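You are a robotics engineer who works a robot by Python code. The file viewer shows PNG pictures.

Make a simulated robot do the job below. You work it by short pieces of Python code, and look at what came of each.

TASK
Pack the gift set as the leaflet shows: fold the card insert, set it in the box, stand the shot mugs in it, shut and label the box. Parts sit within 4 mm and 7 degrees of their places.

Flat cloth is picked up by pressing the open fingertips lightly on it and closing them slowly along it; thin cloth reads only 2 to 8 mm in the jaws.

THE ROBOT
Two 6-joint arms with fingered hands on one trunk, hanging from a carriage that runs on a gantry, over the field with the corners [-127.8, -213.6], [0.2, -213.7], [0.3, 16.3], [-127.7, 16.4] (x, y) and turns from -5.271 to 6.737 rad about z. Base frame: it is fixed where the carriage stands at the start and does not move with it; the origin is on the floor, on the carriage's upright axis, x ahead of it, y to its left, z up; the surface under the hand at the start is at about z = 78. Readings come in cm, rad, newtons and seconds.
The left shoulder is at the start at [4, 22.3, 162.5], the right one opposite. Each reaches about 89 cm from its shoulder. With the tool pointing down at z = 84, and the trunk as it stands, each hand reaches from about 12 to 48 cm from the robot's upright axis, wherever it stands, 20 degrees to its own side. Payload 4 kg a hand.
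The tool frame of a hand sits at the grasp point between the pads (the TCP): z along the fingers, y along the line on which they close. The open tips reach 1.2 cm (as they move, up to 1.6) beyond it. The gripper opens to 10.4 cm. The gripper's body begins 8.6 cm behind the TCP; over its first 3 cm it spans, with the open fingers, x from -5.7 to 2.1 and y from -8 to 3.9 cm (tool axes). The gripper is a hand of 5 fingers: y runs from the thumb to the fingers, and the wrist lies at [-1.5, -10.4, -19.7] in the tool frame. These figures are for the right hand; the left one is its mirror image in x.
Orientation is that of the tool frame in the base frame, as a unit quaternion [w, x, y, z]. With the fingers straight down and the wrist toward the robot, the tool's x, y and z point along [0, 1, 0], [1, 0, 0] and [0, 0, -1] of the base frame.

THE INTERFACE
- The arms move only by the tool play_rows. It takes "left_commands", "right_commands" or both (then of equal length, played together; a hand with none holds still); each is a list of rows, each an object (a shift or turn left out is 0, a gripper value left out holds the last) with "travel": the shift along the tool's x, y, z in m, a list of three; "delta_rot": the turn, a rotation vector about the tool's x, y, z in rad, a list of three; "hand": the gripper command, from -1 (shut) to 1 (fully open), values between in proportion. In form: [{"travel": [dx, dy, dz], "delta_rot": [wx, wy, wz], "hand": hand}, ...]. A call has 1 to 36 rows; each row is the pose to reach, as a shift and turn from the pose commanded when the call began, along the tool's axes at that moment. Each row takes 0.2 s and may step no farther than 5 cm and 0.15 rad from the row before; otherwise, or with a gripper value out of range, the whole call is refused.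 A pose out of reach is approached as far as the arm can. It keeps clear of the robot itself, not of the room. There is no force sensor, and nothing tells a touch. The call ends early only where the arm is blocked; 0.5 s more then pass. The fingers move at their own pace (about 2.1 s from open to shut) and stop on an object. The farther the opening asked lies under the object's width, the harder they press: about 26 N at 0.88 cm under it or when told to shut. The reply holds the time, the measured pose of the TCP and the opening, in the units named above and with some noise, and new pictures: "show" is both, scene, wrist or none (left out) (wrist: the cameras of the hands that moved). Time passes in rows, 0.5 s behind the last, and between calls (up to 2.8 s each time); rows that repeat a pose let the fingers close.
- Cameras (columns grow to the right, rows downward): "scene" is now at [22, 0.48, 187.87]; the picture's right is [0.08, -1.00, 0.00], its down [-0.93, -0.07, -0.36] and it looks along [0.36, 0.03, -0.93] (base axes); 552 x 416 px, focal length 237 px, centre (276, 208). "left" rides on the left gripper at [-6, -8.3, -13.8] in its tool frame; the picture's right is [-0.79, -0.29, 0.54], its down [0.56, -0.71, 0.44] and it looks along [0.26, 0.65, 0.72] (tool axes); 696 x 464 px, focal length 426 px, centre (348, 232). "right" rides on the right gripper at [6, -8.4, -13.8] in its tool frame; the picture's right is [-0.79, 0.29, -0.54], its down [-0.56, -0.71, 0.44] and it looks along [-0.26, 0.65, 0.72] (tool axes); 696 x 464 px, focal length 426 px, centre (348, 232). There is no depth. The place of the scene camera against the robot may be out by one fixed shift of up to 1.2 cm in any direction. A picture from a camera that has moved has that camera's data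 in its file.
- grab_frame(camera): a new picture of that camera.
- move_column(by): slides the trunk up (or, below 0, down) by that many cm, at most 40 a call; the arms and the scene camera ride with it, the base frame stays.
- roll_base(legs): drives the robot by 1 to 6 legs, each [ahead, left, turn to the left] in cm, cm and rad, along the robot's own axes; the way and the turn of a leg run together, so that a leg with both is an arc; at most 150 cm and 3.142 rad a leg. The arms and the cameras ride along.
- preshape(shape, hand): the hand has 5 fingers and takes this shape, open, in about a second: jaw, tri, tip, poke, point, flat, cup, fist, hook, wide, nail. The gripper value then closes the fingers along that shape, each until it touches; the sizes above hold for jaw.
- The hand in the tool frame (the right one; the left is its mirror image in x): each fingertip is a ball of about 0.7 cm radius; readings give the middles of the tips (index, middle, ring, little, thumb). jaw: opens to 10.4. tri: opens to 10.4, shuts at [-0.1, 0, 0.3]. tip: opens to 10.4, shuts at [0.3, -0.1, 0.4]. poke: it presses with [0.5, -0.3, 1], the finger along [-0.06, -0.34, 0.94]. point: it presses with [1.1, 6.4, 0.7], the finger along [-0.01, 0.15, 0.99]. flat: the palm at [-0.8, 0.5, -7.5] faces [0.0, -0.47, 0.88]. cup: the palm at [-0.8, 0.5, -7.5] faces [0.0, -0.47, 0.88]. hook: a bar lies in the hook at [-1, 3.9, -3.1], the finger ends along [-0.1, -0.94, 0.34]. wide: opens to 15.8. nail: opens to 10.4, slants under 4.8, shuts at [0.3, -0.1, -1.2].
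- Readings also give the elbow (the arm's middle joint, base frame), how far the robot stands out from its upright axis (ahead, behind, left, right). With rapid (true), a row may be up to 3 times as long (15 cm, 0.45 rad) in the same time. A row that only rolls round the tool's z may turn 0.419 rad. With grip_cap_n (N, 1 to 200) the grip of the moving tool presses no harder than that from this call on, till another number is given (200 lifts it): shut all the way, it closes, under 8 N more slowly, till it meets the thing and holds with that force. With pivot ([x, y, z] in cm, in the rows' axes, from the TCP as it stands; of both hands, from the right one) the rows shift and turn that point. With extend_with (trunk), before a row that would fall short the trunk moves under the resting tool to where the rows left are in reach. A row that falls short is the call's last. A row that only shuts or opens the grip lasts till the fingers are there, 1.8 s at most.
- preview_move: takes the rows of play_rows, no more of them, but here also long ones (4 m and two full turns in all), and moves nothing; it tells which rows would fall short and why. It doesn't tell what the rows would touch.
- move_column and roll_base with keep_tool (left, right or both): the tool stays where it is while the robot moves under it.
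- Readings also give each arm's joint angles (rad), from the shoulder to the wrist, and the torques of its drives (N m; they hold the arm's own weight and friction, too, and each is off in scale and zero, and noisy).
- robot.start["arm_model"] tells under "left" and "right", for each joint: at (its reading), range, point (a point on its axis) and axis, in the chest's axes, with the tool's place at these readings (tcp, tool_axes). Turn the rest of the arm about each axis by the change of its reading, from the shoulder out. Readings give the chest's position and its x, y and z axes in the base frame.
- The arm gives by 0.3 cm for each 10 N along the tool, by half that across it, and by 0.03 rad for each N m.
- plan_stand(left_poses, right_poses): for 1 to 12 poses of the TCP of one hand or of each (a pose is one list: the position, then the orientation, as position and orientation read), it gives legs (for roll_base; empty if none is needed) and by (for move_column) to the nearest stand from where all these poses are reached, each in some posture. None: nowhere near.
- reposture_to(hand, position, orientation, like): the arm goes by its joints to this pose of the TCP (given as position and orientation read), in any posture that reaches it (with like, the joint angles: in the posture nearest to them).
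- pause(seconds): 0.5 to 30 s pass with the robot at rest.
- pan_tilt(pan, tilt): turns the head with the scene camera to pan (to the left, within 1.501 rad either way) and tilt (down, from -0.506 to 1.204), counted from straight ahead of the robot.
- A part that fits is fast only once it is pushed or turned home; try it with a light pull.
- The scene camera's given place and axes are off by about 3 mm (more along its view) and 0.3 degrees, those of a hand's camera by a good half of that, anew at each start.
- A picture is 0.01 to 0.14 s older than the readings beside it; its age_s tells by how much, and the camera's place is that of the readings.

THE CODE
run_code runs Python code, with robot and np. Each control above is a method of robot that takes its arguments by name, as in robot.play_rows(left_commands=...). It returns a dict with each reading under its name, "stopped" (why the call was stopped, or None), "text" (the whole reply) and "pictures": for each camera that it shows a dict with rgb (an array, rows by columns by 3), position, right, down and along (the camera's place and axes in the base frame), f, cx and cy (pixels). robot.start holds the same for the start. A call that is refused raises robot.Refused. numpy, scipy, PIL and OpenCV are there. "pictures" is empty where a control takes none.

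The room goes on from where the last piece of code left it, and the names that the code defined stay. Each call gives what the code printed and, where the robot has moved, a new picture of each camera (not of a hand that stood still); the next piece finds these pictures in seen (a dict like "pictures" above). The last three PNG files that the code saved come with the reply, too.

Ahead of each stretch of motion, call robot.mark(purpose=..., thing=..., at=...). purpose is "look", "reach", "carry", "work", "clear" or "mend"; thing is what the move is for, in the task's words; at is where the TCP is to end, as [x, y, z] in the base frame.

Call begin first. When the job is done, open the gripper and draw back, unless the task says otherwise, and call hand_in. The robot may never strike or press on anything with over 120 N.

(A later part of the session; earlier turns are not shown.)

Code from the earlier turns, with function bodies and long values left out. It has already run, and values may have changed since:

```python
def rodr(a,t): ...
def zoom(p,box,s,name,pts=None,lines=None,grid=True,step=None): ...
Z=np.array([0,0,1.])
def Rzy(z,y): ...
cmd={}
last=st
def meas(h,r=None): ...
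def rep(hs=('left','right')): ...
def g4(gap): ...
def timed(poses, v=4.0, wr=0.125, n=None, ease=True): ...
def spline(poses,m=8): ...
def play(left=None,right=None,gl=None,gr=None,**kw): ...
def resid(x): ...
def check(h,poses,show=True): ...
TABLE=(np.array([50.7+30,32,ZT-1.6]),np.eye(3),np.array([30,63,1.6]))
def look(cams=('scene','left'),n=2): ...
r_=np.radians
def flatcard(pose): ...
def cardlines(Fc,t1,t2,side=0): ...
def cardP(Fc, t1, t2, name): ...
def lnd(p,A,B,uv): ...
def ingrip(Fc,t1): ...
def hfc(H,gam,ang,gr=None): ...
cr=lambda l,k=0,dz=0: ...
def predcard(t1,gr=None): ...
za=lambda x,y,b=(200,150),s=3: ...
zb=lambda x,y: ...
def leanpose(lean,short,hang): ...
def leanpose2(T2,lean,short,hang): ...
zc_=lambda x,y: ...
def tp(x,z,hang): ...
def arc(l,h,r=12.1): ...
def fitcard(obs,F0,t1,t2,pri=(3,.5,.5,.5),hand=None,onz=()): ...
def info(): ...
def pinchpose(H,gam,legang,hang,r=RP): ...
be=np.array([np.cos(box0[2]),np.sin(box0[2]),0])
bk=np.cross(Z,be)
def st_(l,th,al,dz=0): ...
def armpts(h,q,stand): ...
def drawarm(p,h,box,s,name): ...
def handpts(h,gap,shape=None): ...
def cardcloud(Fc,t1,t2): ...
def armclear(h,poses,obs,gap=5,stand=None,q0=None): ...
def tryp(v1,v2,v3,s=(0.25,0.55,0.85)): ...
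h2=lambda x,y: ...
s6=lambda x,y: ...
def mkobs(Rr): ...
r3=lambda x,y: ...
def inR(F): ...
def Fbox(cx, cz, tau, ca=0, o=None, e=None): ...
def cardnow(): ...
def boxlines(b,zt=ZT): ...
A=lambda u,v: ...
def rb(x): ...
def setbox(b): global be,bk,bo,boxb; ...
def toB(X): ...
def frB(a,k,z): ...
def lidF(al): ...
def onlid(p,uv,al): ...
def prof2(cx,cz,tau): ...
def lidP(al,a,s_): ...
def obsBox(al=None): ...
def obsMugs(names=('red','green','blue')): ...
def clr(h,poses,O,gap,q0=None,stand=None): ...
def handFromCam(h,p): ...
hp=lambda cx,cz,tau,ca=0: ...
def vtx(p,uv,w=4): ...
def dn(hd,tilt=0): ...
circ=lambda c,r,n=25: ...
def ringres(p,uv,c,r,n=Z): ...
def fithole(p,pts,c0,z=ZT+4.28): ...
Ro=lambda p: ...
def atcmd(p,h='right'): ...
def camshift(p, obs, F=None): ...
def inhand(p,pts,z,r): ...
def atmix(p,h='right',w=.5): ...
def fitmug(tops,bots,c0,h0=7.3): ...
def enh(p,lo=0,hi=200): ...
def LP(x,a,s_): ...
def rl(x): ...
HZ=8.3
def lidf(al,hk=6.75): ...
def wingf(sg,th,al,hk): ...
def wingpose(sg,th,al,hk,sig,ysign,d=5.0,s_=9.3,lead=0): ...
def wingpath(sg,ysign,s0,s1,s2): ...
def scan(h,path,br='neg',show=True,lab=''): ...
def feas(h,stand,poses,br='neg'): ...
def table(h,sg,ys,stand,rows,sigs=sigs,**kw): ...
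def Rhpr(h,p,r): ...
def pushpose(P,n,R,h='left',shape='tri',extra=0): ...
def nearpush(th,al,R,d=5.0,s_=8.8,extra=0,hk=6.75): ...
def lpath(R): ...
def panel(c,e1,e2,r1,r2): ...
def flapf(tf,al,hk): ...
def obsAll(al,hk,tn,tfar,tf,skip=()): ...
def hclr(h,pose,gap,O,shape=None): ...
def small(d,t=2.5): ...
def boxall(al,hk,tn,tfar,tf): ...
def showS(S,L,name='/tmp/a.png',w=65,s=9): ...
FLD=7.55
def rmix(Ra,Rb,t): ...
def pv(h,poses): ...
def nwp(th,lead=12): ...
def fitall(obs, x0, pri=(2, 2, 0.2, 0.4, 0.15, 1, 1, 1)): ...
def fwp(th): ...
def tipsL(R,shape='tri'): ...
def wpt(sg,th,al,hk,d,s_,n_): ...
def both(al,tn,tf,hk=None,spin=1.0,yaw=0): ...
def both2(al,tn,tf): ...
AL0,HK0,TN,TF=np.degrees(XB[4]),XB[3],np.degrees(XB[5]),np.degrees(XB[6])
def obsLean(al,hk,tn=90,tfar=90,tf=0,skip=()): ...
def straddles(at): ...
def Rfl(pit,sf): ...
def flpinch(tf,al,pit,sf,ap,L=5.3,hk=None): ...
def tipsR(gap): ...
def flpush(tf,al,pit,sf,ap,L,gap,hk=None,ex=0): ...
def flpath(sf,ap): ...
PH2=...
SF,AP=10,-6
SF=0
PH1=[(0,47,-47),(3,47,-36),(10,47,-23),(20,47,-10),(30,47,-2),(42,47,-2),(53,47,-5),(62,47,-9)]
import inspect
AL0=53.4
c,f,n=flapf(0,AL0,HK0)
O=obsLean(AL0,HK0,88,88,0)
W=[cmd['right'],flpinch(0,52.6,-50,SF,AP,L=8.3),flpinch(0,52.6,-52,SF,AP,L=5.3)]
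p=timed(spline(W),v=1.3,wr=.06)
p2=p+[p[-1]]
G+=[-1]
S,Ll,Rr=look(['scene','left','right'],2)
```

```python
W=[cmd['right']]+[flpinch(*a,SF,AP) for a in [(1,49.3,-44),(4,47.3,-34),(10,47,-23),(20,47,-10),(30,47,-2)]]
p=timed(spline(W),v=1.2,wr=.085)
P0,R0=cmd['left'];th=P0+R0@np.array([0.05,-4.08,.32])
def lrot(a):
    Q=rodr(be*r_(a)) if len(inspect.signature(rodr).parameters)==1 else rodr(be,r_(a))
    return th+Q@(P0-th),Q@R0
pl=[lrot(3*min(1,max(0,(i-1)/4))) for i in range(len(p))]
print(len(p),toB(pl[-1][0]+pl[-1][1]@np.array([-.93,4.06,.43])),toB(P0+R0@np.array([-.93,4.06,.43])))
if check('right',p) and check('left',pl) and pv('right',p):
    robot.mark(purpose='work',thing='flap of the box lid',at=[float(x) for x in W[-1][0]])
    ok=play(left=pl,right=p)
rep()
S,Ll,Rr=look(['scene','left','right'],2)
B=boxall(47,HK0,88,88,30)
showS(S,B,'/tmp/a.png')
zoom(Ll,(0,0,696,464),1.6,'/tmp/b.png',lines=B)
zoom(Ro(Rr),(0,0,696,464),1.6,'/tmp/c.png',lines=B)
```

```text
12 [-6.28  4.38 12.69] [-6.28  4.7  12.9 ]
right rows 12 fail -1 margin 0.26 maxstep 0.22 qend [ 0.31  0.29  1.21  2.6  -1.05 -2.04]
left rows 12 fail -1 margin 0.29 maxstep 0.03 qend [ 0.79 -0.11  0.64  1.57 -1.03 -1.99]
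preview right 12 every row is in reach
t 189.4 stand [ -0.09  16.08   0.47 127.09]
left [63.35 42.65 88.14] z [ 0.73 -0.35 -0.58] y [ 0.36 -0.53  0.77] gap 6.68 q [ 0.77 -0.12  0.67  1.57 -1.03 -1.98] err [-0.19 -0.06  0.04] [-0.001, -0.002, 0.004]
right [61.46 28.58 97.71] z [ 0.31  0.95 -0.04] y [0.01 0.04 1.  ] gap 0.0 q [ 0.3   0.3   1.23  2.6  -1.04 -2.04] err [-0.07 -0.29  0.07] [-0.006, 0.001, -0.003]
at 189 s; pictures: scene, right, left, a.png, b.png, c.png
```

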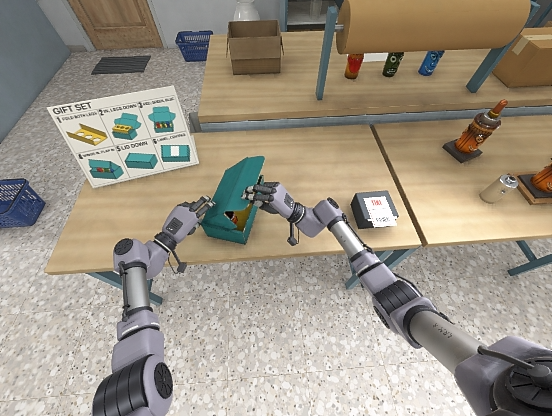

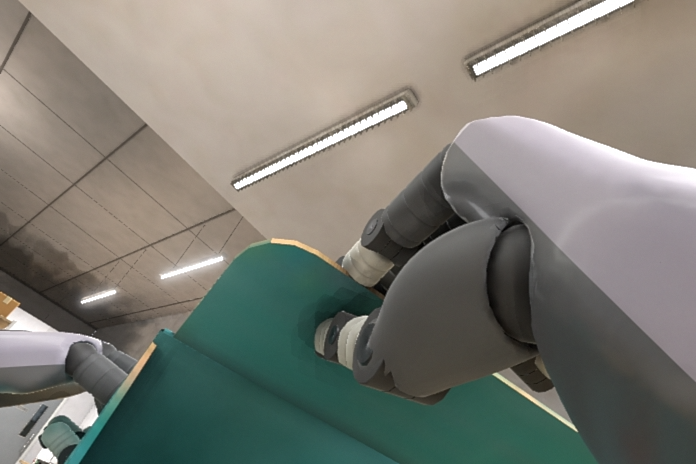

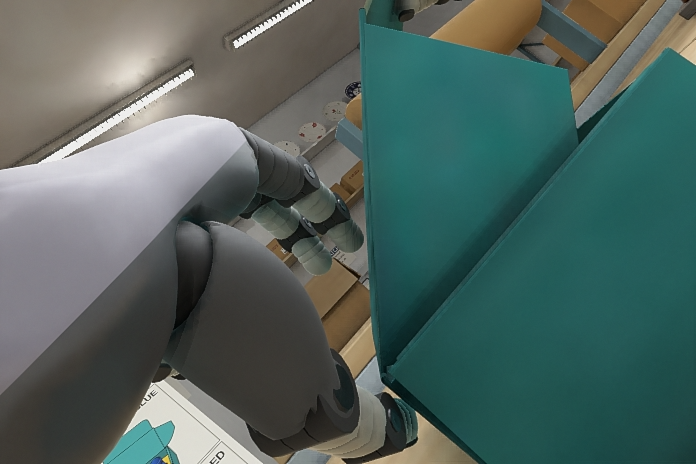

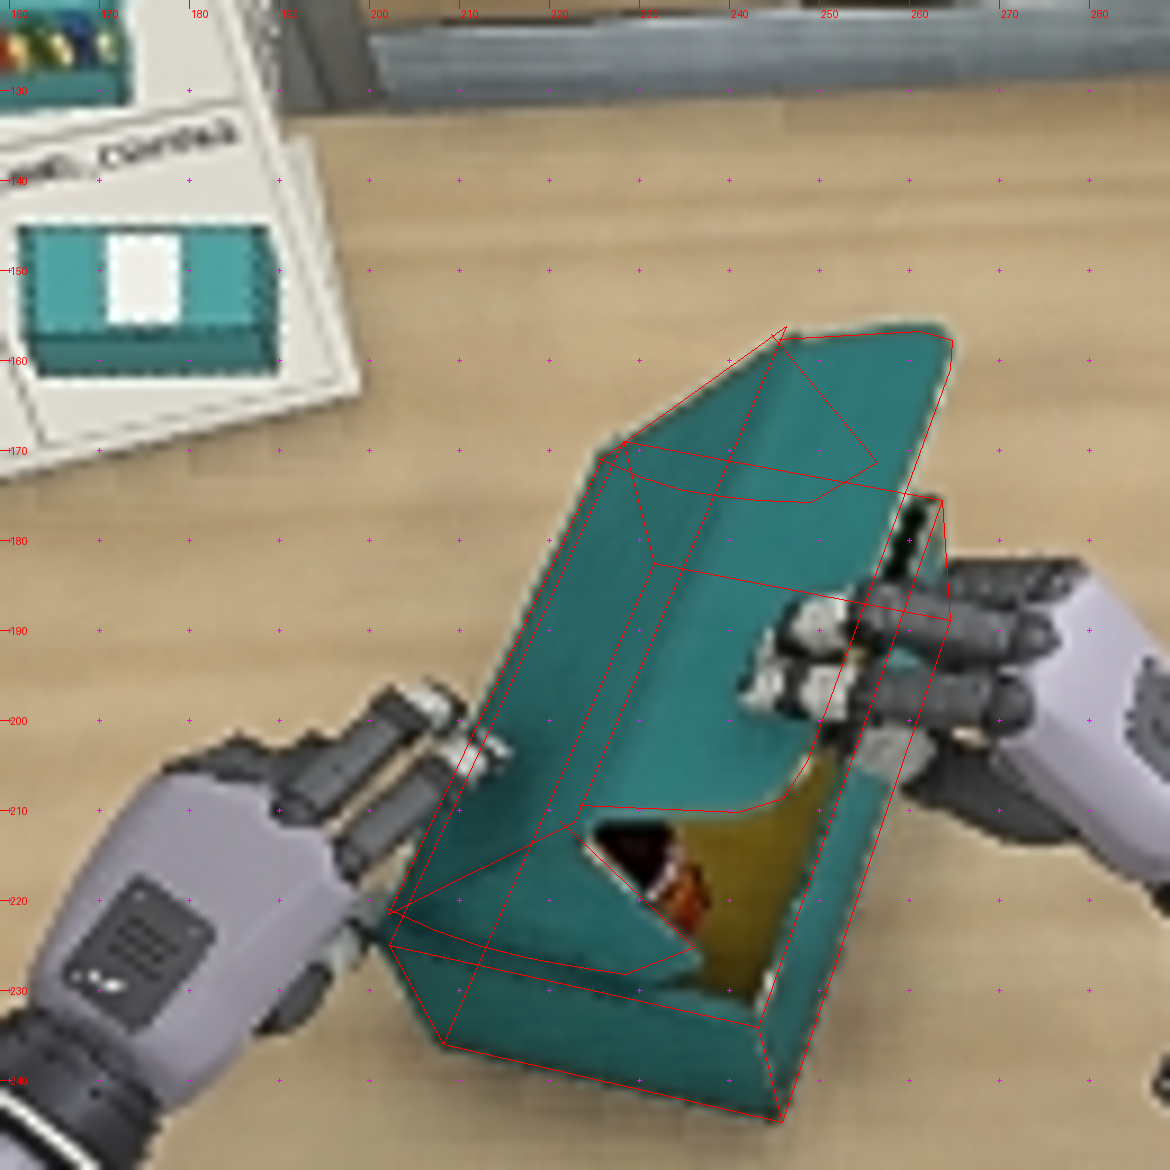

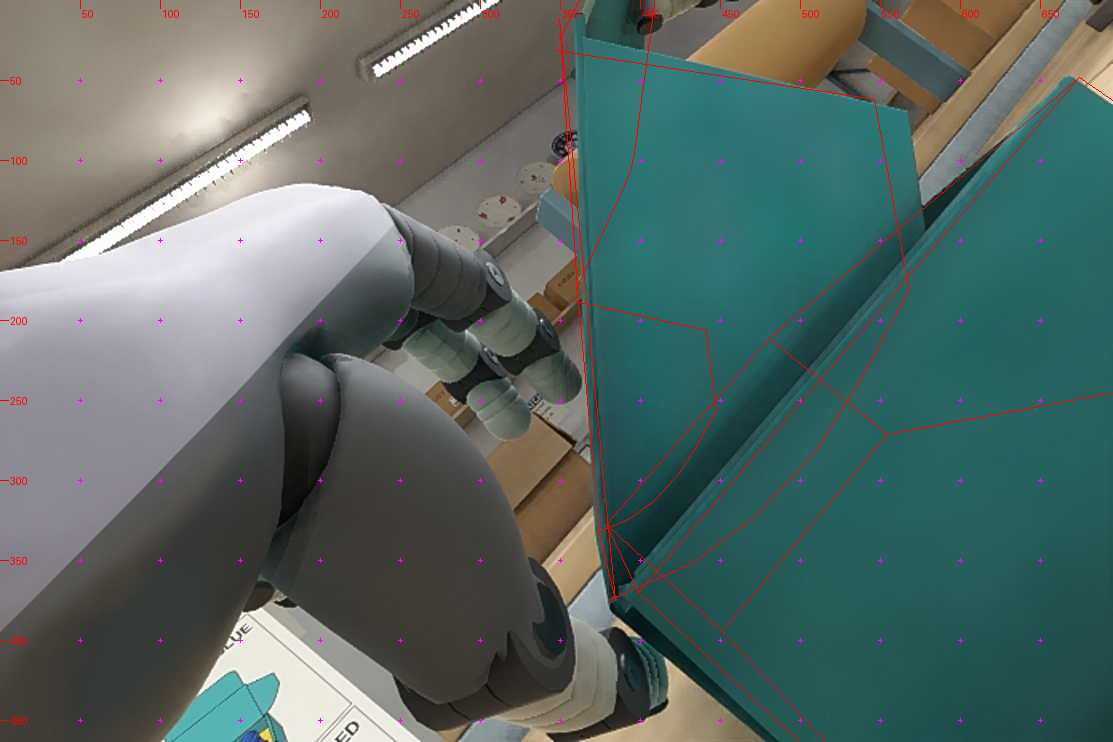

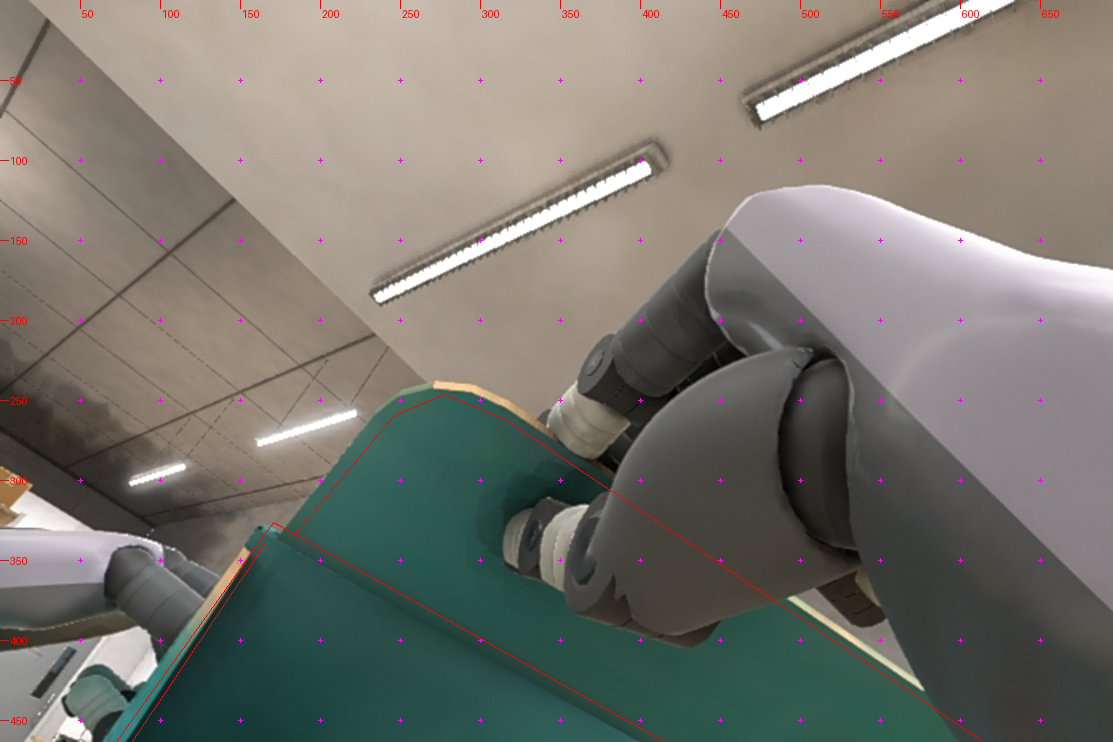

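```python
W=[cmd['right']]+[flpinch(*a,SF,AP) for a in [(42,47,-2),(53,47,-4.5),(62,47,-9)]]
p=timed(spline(W),v=.55,wr=.04)
print(len(p))
if check('right',p) and pv('right',p):
    robot.mark(purpose='work',thing='flap of the box lid',at=[float(x) for x in W[-1][0]])
    ok=play(right=p,grip_cap_n=18)
rep()
S,Ll,Rr=look(['scene','left','right'],2)
B=boxall(47,HK0,88,88,62)
showS(S,B,'/tmp/a.png')
zoom(Ll,(0,0,696,464),1.6,'/tmp/b.png',lines=B)
zoom(Ro(Rr),(0,0,696,464),1.6,'/tmp/c.png',lines=B)
```

```text
8
right rows 8 fail -1 margin 0.25 maxstep 0.04 qend [ 0.28  0.3   1.25  2.48 -0.99 -1.97]
preview right 8 every row is in reach
t 191.5 stand [ -0.09  16.14   0.47 126.99]
left [63.41 43.09 88.2 ] z [ 0.74 -0.35 -0.58] y [ 0.35 -0.54  0.77] gap 6.7 q [ 0.78 -0.11  0.67  1.56 -1.03 -1.98] err [-0.13  0.38  0.1 ] [0.012, -0.005, 0.0]
right [61.42 28.26 95.33] z [ 0.3   0.94 -0.15] y [0.04 0.15 0.99] gap 0.0 q [ 0.27  0.32  1.27  2.49 -0.99 -1.96] err [-0.09 -0.56  0.57] [-0.001, -0.01, 0.005]
at 191 s; pictures: scene, right, left, a.png, b.png, c.png
```

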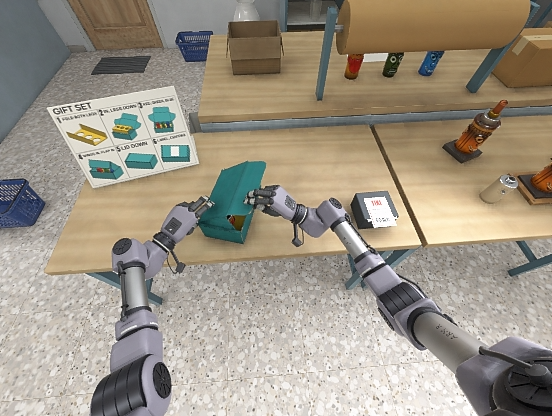

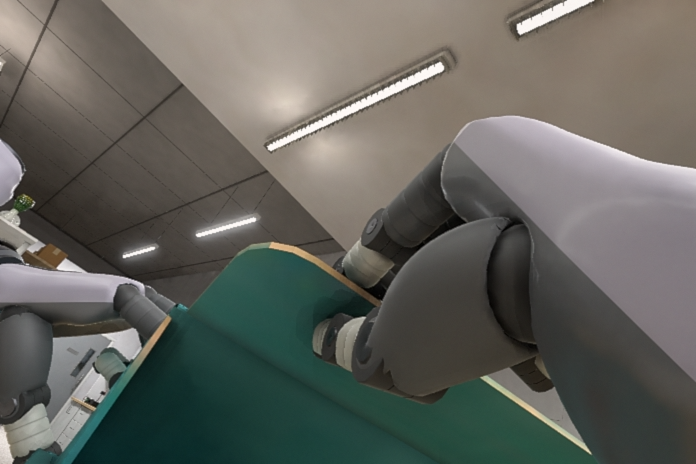

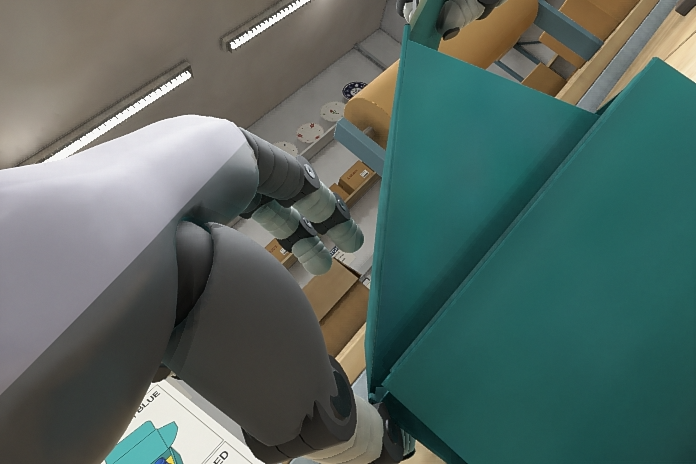

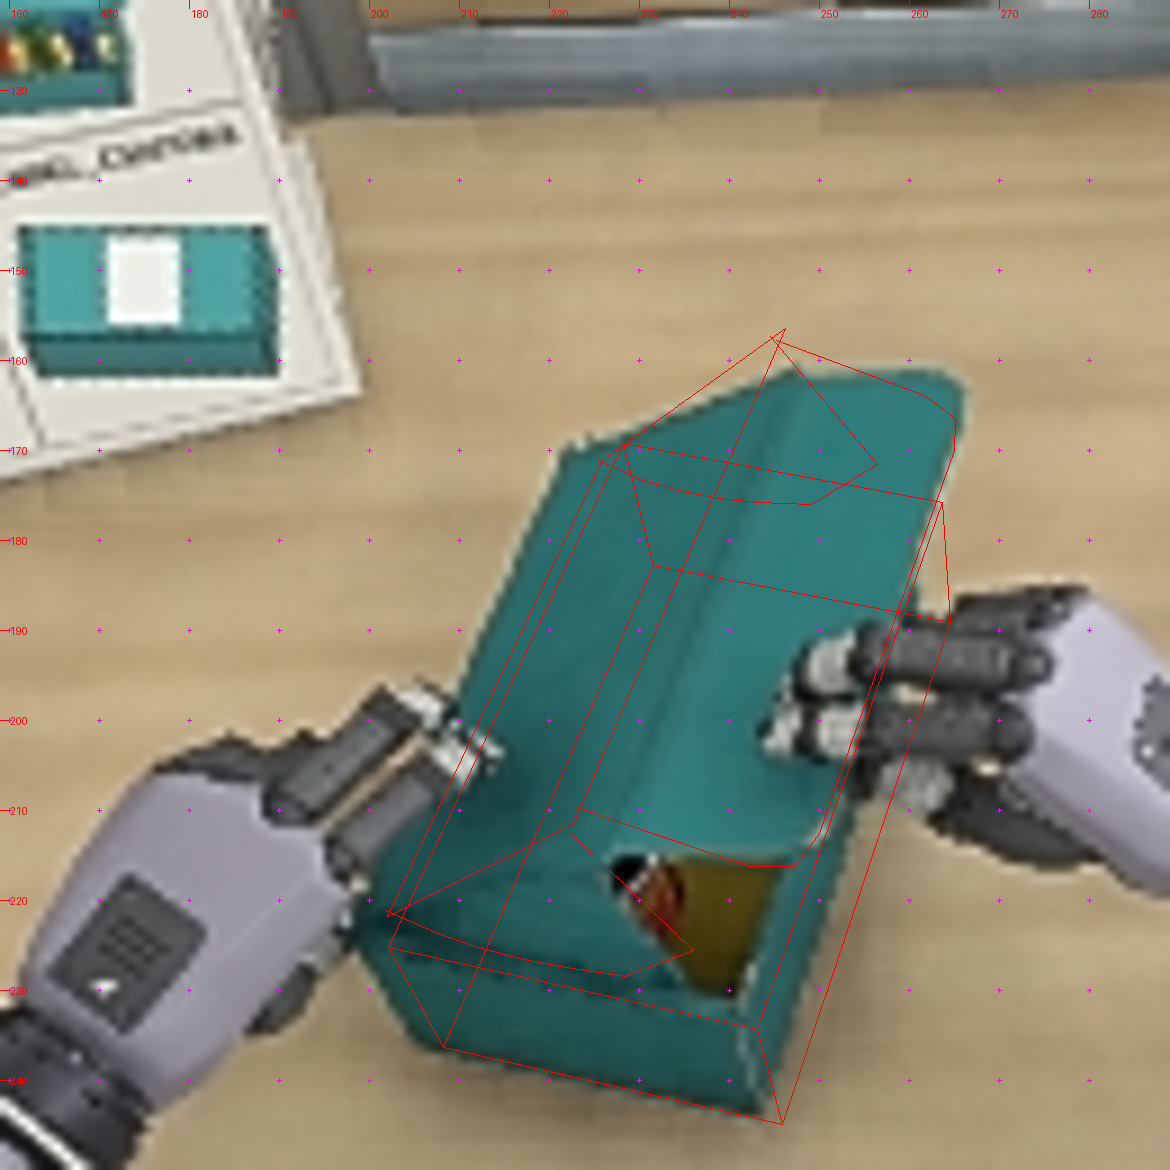

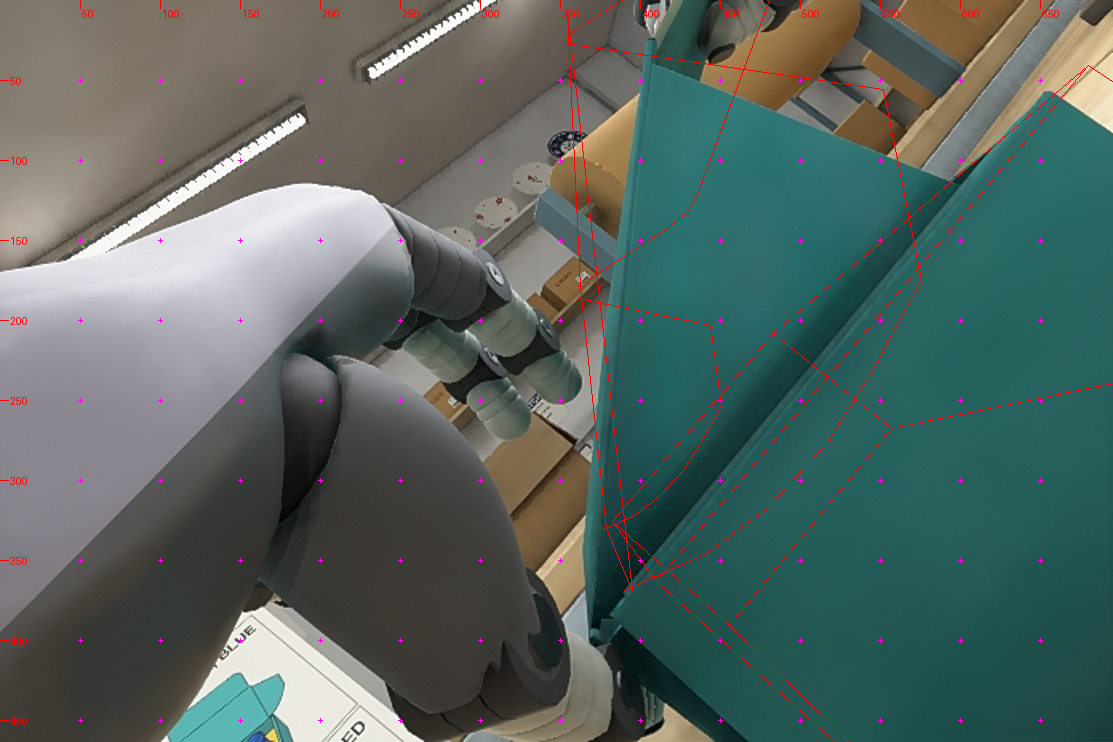

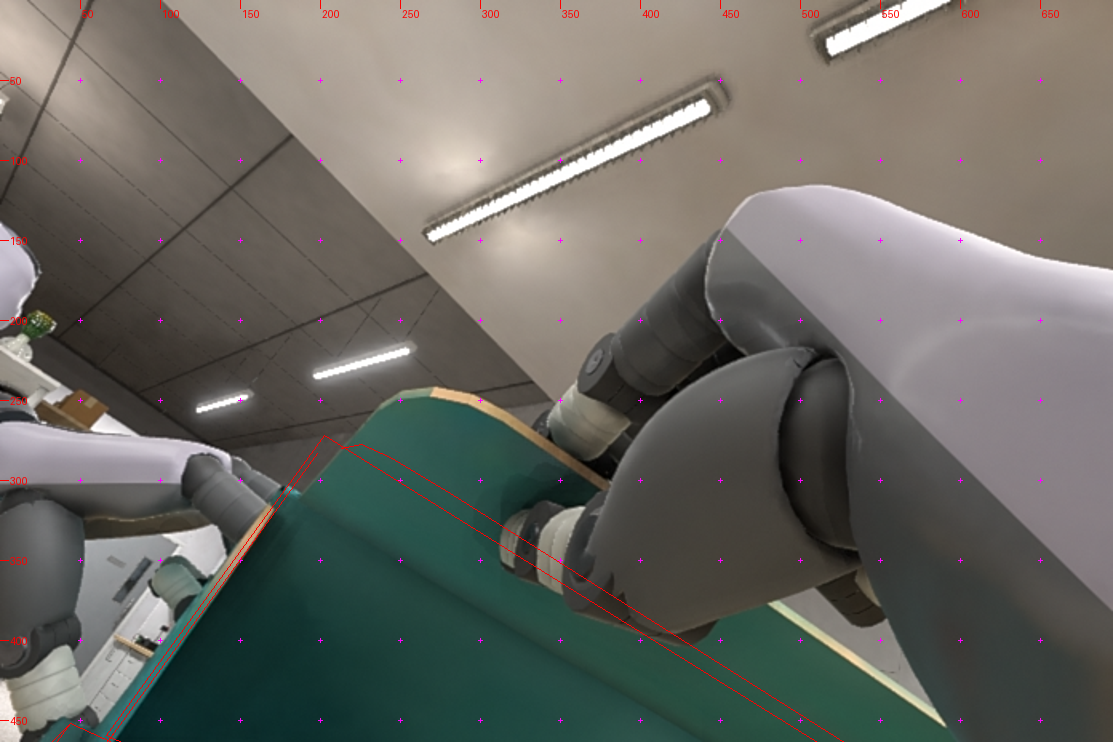

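```python
zoom(S,(190,150,280,250),11,'/tmp/a.png')
zoom(Ll,(330,280,520,464),5,'/tmp/b.png')
zoom(Ll,(380,0,696,200),4,'/tmp/c.png')
print(last['left_fingertips'],last['right_fingertips'])
print([ (k,last[k]) for k in last if 'torq' in k])
```

```text
[[-0.88, 4.03, 0.42], [1.01, 4.01, 0.4], [2.58, -0.68, -5.51], [4.13, -1.0, -6.19], [0.32, -4.34, 0.31]] [[0.58, 0.65, 0.49], [-1.06, 0.66, 0.43], [-2.65, -0.36, -6.49], [-4.28, -0.68, -7.1], [0.0, -0.64, 0.29]]
[('left_joint torques', [17.47, -8.15, 0.33, 6.49, 1.7, -1.63, 0.53]), ('right_joint torques', [11.14, 2.92, -0.6, 3.75, -0.61, 0.26, 0.11])]
at 191 s; pictures: a.png, b.png, c.png
```

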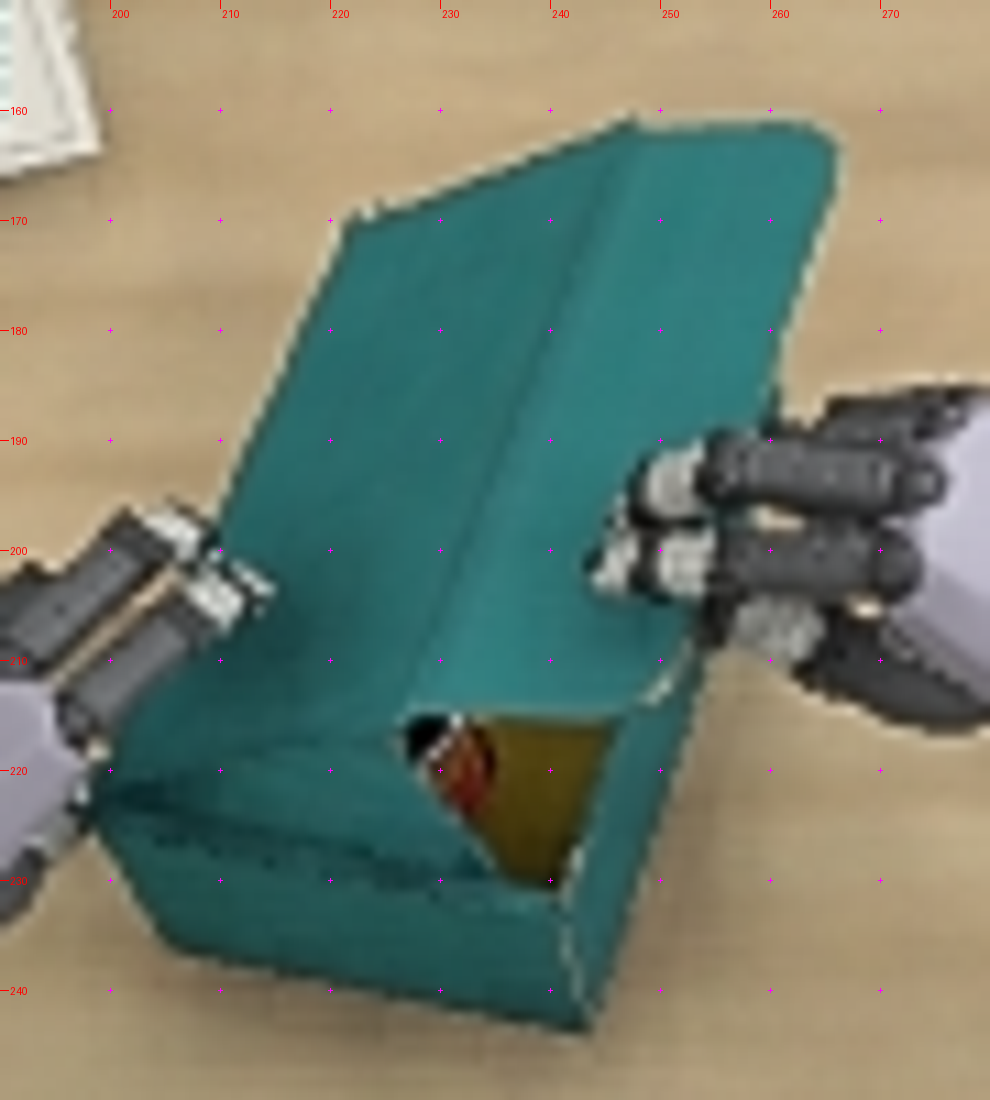

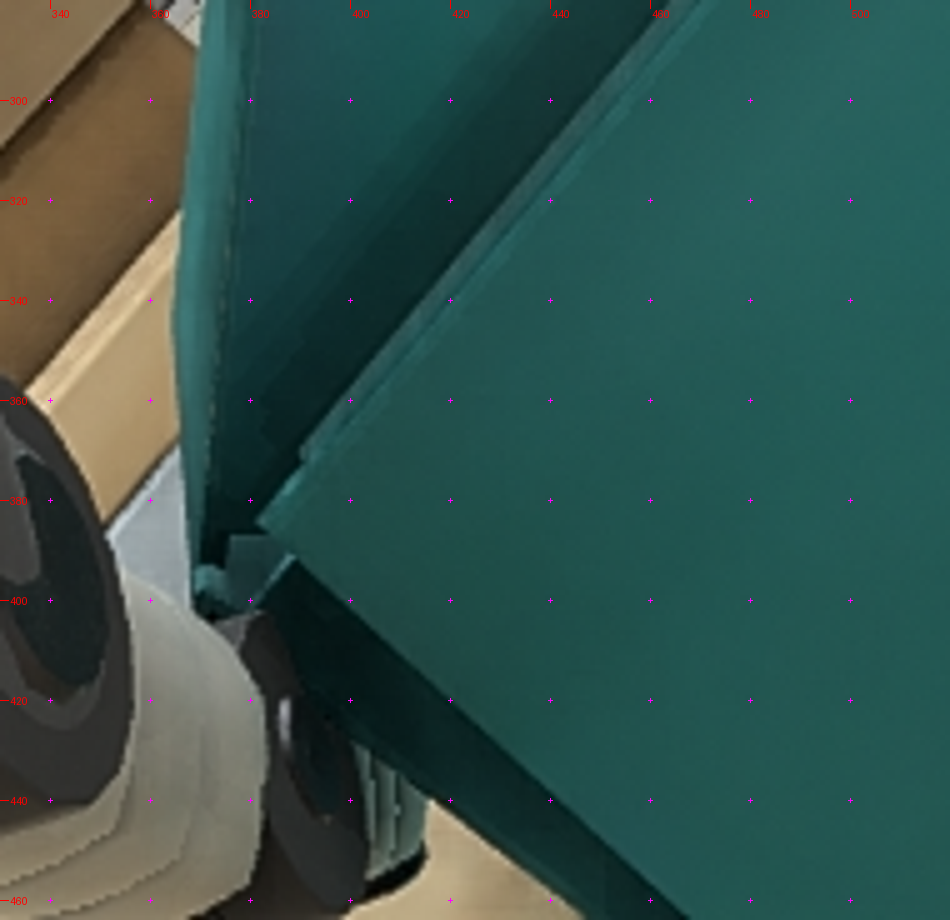

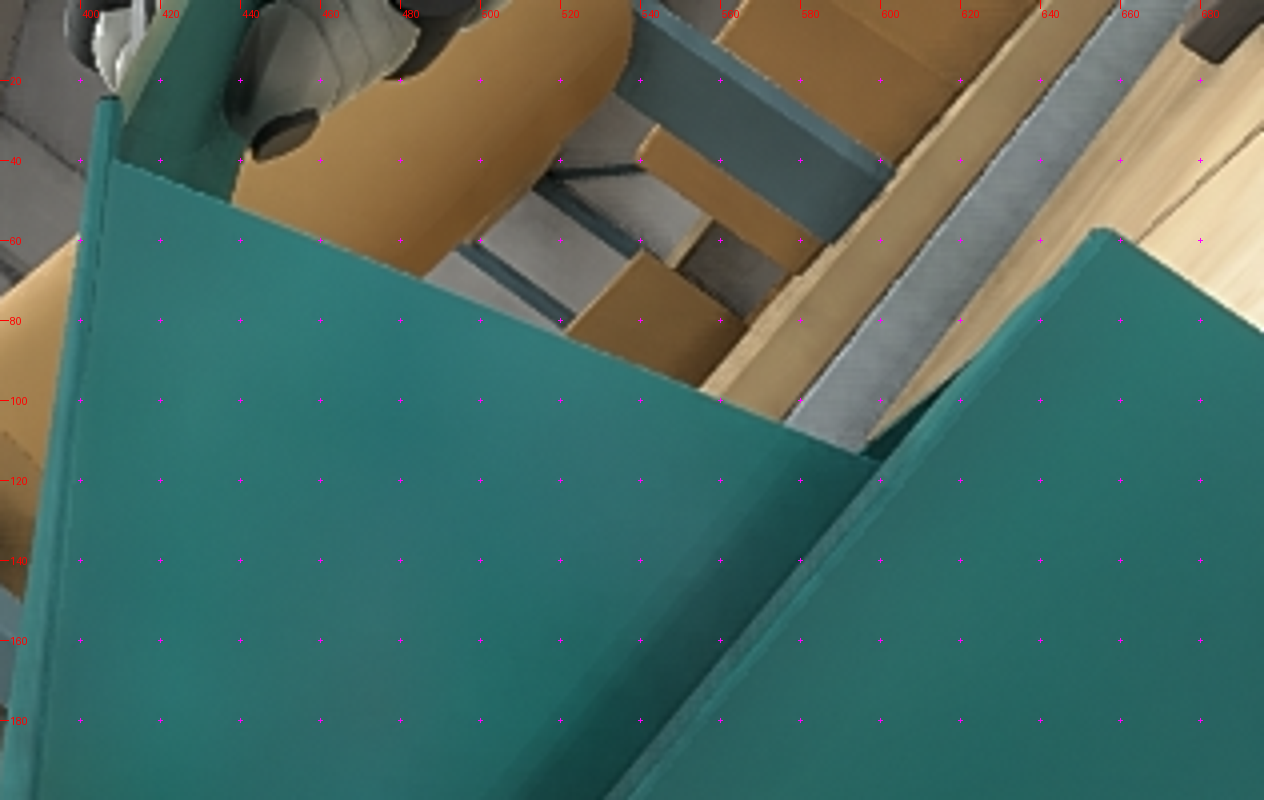

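```python
box0=boxb.copy()
Rq=Ro(Rr)
obs=[(S,('b',-12.35,-6.93,0),(243.7,243.8)),(S,('b',-12.35,6.93,0),(205.8,236.3)),(S,('b',-12.35,-6.93,8.2),(241,232.5)),
 (S,('l',11.2,13.3,-.15),(247.3,160.8)),(S,('l',11.2,0,-.15),(221.6,170.2)),(S,('x',8.55,FLD,.0),(266.3,164.5)),(S,('x',-8.55,FLD,.0),(251.5,211.5)),(S,('x',-10.55,0,.15),(227,215)),
 (Ll,('b',-12.35,-6.93,8.3),(656,57)),(Ll,('b',-12.35,6.93,8.3),(382,384)),(Ll,('l',-11.2,13.3,0),(407,24)),(Ll,('l',-11.2,0,0),(372,399)),
 (Rq,('l',-11.2,13.3,0),(178,305)),(Rq,('x',-8.55,FLD,-.15),(269,247)),(Rq,('x',0,FLD,-.15),('x',8,FLD,-.15),(481,378)),(Rq,('x',0,FLD,-.15),('x',8,FLD,-.15),(590,453))]
x=fitall(obs,np.array([69.37,34.3,r_(-17),7.6,r_(37),r_(88),r_(88),r_(25)]),pri=(2,2,.2,.4,.3,.1,.1,1))
B=boxall(np.degrees(x[4]),x[3],88,88,np.degrees(x[7]))
showS(S,B,'/tmp/a.png')
zoom(Ll,(0,0,696,464),1.6,'/tmp/b.png',lines=B)
zoom(Ro(Rr),(0,0,696,464),1.6,'/tmp/c.png',lines=B)
print(toB(meas('right')[0]),toB(cmd['right'][0]))
P,R=meas('left');print([toB(P+R@np.array(t)) for t in last['left_fingertips']])
```

```text
res [-0.8  1.1 -0.6  0.1 -1.3  2.2  0.4  0.3 -0.2  0.4  0.1  3.1  0.6 -3.1 -0.8 -1.7  1.6  0.   1.5  0.6  0.2  0.5 -1.6 -0.3 -0.  -0.5 17.5  5.4  0.5  0.4]
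box [69.56 34.7 ] yaw -17.3 hk 7.56 al,near,far,flap [34.66 88.   88.   19.29] sd [0.06 0.1 ] 0.10003268859425063 [0.37 0.36 5.73 5.73 1.25]
[-5.87 -8.56 17.28] [-5.94 -8.   16.71]
[array([-6.32,  3.7 , 12.76]), array([-5.73,  5.42, 13.27]), array([-12.3 ,   9.44,  13.53]), array([-12.51,  11.05,  14.1 ]), array([-10.16,   8.22,   6.73])]
at 191 s; pictures: a.png, b.png, c.png
```

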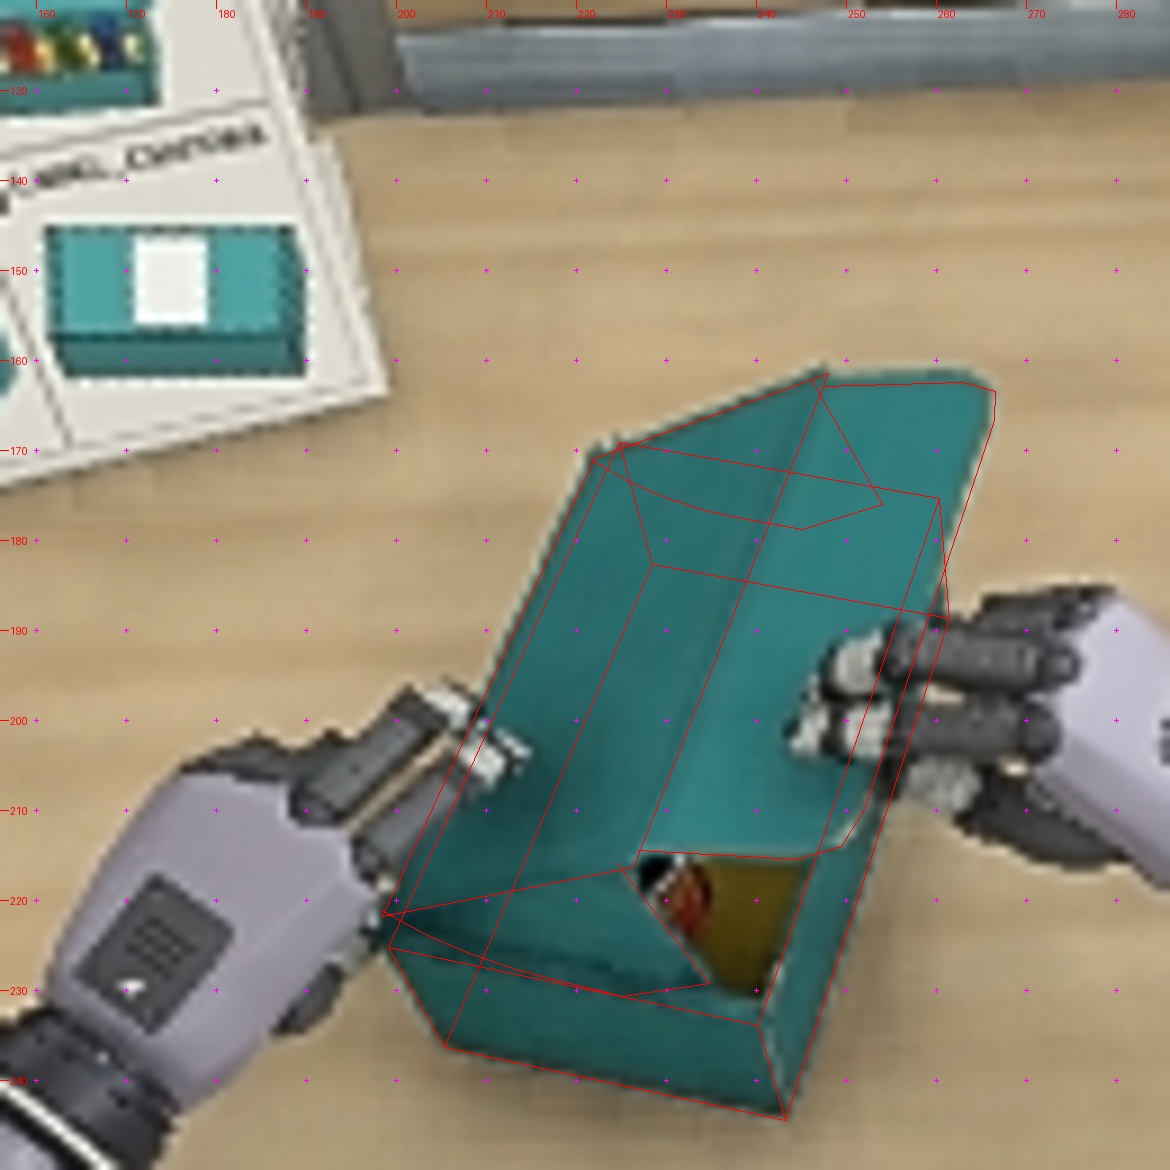

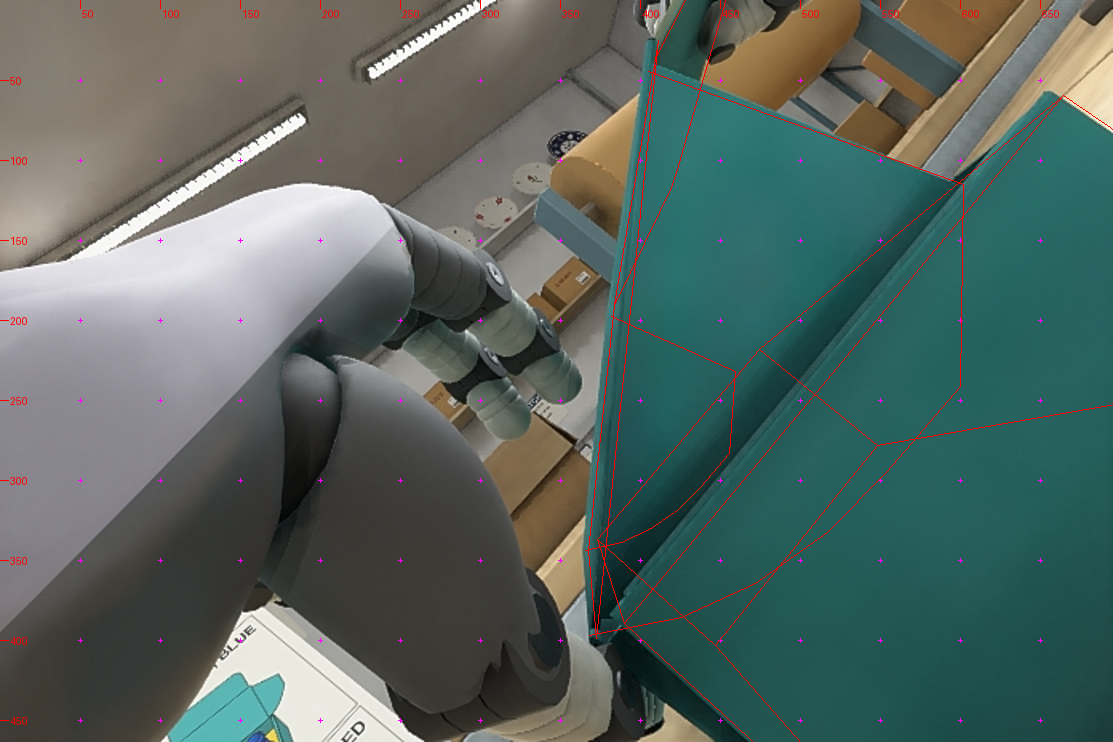

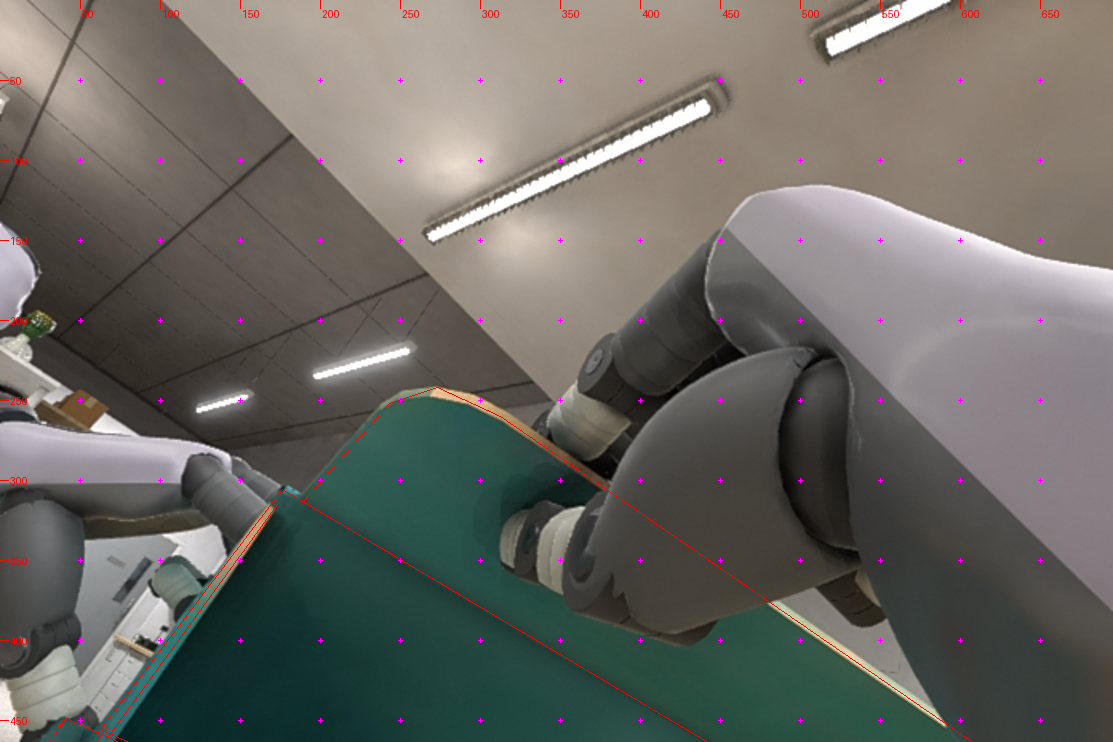

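```python
box1=boxb.copy()
H0=None
setbox(box0);H0=frB(0,HK0+.15,HZ);be0,bk0=be.copy(),bk.copy()
def chordpose(cmp_,phi,pit):
    p_=r_(pit);R=Rzy(np.cos(p_)*bk0+np.sin(p_)*Z,-np.sin(p_)*bk0+np.cos(p_)*Z)
    return H0+AP*be0+(18.6-cmp_)*(-np.cos(r_(phi))*bk0+np.sin(r_(phi))*Z)-.33*R[:,2],R
setbox(box1)
W=[cmd['right'],chordpose(2.3,33,-2),chordpose(3.0,33,-2)]
print([w[0] for w in W])
p=timed(spline(W),v=.4,wr=.04)
print(len(p),armclear('right',p,[TABLE],0))
check('right',p)
for w in W:
    print('wrist',w[0]+w[1]@np.array([-1.5,-10.4,-19.7]),'cam',w[0]+w[1]@np.array([6,-8.4,-13.8]))
zoom(S,(230,170,380,280),7,'/tmp/a.png')
```

```text
[array([61.51, 28.82, 94.76]), array([61.67, 29.31, 95.24]), array([61.85, 29.87, 94.86])]
7 [4.33 3.89 3.24 2.54 2.3  2.14 2.06]
right rows 7 fail -1 margin 0.27 maxstep 0.06 qend [ 0.36  0.26  1.05  2.59 -1.15 -2.11]
wrist [56.42  8.31 87.57] cam [51.18 16.47 88.62]
wrist [56.9   9.78 85.53] cam [51.61 17.78 87.33]
wrist [57.08 10.34 85.15] cam [51.79 18.33 86.94]
at 191 s; pictures: a.png
```

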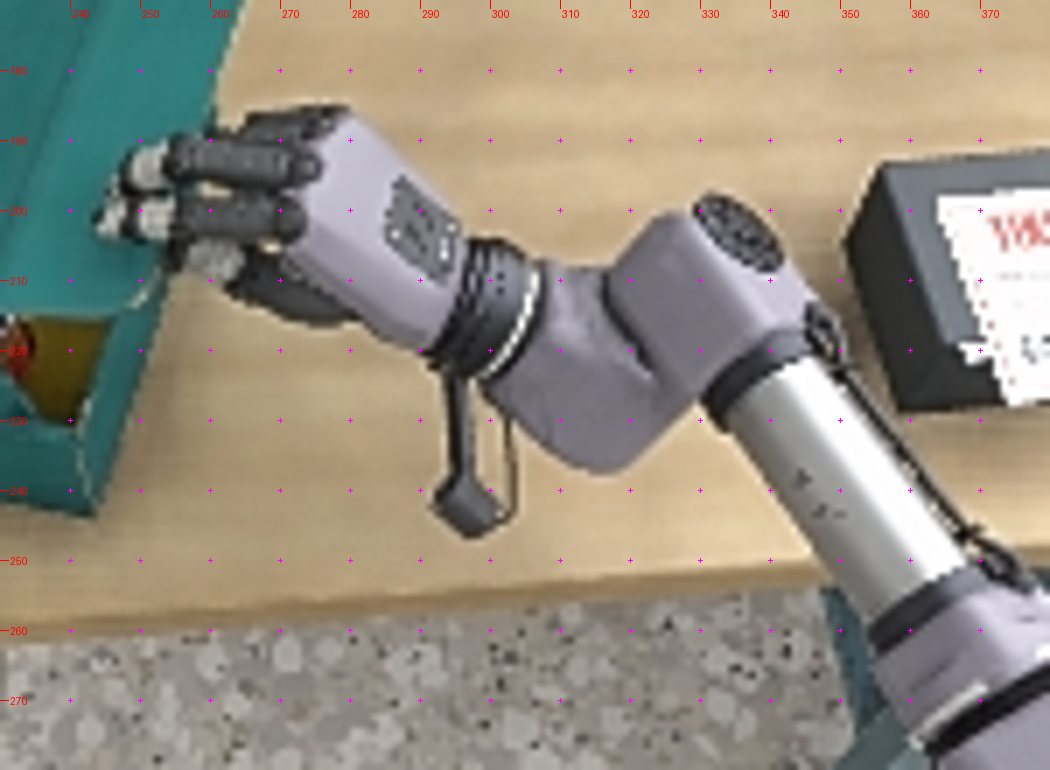

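```python
W=[cmd['right'],chordpose(2.2,35,-3),chordpose(3.0,35,-3)]
p=timed(spline(W),v=.45,wr=.045)
pl=[lrot(3-4*min(1,(i+1)/3)) for i in range(len(p))]
print(len(p),armclear('right',p,[TABLE],0))
if check('right',p) and check('left',pl) and pv('right',p):
    robot.mark(purpose='work',thing='flap of the box lid',at=[float(x) for x in W[-1][0]])
    ok=play(left=pl,right=p,grip_cap_n=200)
rep()
S,Ll,Rr=look(['scene','left','right'],2)
B=boxall(45,7.56,88,88,45)
showS(S,B,'/tmp/a.png')
zoom(Ll,(0,0,696,464),1.6,'/tmp/b.png',lines=B)
zoom(Ro(Rr),(0,0,696,464),1.6,'/tmp/c.png',lines=B)
print(last['left_fingertips'],last['right_fingertips'])
print([ (k,last[k]) for k in last if 'torq' in k])
```

```text
7 [4.5  4.45 4.04 3.42 3.17 2.97 2.87]
right rows 7 fail -1 margin 0.29 maxstep 0.06 qend [ 0.35  0.26  1.09  2.57 -1.11 -2.08]
left rows 7 fail -1 margin 0.29 maxstep 0.06 qend [ 0.85 -0.1   0.51  1.65 -1.04 -2.02]
preview right 7 every row is in reach
OFF right [ 0.1  -0.81  0.6 ]
time: 193.4
left_position: [63.45, 43.6, 88.3]
left_orientation: [0.36, 0.814, 0.353, 0.289]
left_finger_gap: 6.73
left_shape: tri
left_fingertips: [[-0.88, 4.03, 0.42], [1.01, 4.01, 0.4], [2.58, -0.68, -5.51], [4.13, -1.0, -6.19], [0.1, -4.39, 0.34]]
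left_joint angles: [0.846, -0.093, 0.0, 0.529, 1.641, -1.051, -2.023]
left_joint torques: [18.21, -11.25, 0.25, 6.6, 2.42, -2.72, 0.94]
left_elbow: [19.36, 47.8, 106.83]
right_position: [62.05, 29.35, 95.92]
right_orientation: [0.108, 0.11, 0.713, 0.684]
right_finger_gap: 0.0
right_shape: tri
right_fingertips: [[0.6, 0.72, 0.51], [-1.05, 0.69, 0.43], [-2.65, -0.36, -6.49], [-4.28, -0.68, -7.1], [-0.1, -0.4, 0.09]]
right_joint angles: [0.346, 0.
t 193.4 stand [ -0.06  16.18   0.47 126.99]
left [63.45 43.6  88.3 ] z [ 0.72 -0.38 -0.57] y [ 0.37 -0.49  0.79] gap 6.73 q [ 0.85 -0.09  0.53  1.64 -1.05 -2.02] err [0. 0. 0.] [0.0, 0.0, 0.0]
right [62.05 29.35 95.92] z [ 0.3   0.95 -0.04] y [0.01 0.04 1.  ] gap 0.0 q [ 0.35  0.27  1.1   2.58 -1.11 -2.07] err [0. 0. 0.] [0.0, 0.0, 0.0]
[[-0.88, 4.03, 0.42], [1.01, 4.01, 0.4], [2.58, -0.68, -5.51], [4.13, -1.0, -6.19], [0.1, -4.39, 0.34]] [[0.6, 0.72, 0.51], [-1.05, 0.69, 0.43], [-2.65, -0.36, -6.49], [-4.28, -0.68, -7.1], [-0.1, -0.4, 0.09]]
[('left_joint torques', [18.21, -11.25, 0.25, 6.6, 2.42, -2.72, 0.94]), ('right_joint torques', [11.8, 0.09, -0.65, 2.35, -1.47, 0.52, 0.06])]
at 193 s; pictures: scene, right, left, a.png, b.png, c.png
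```

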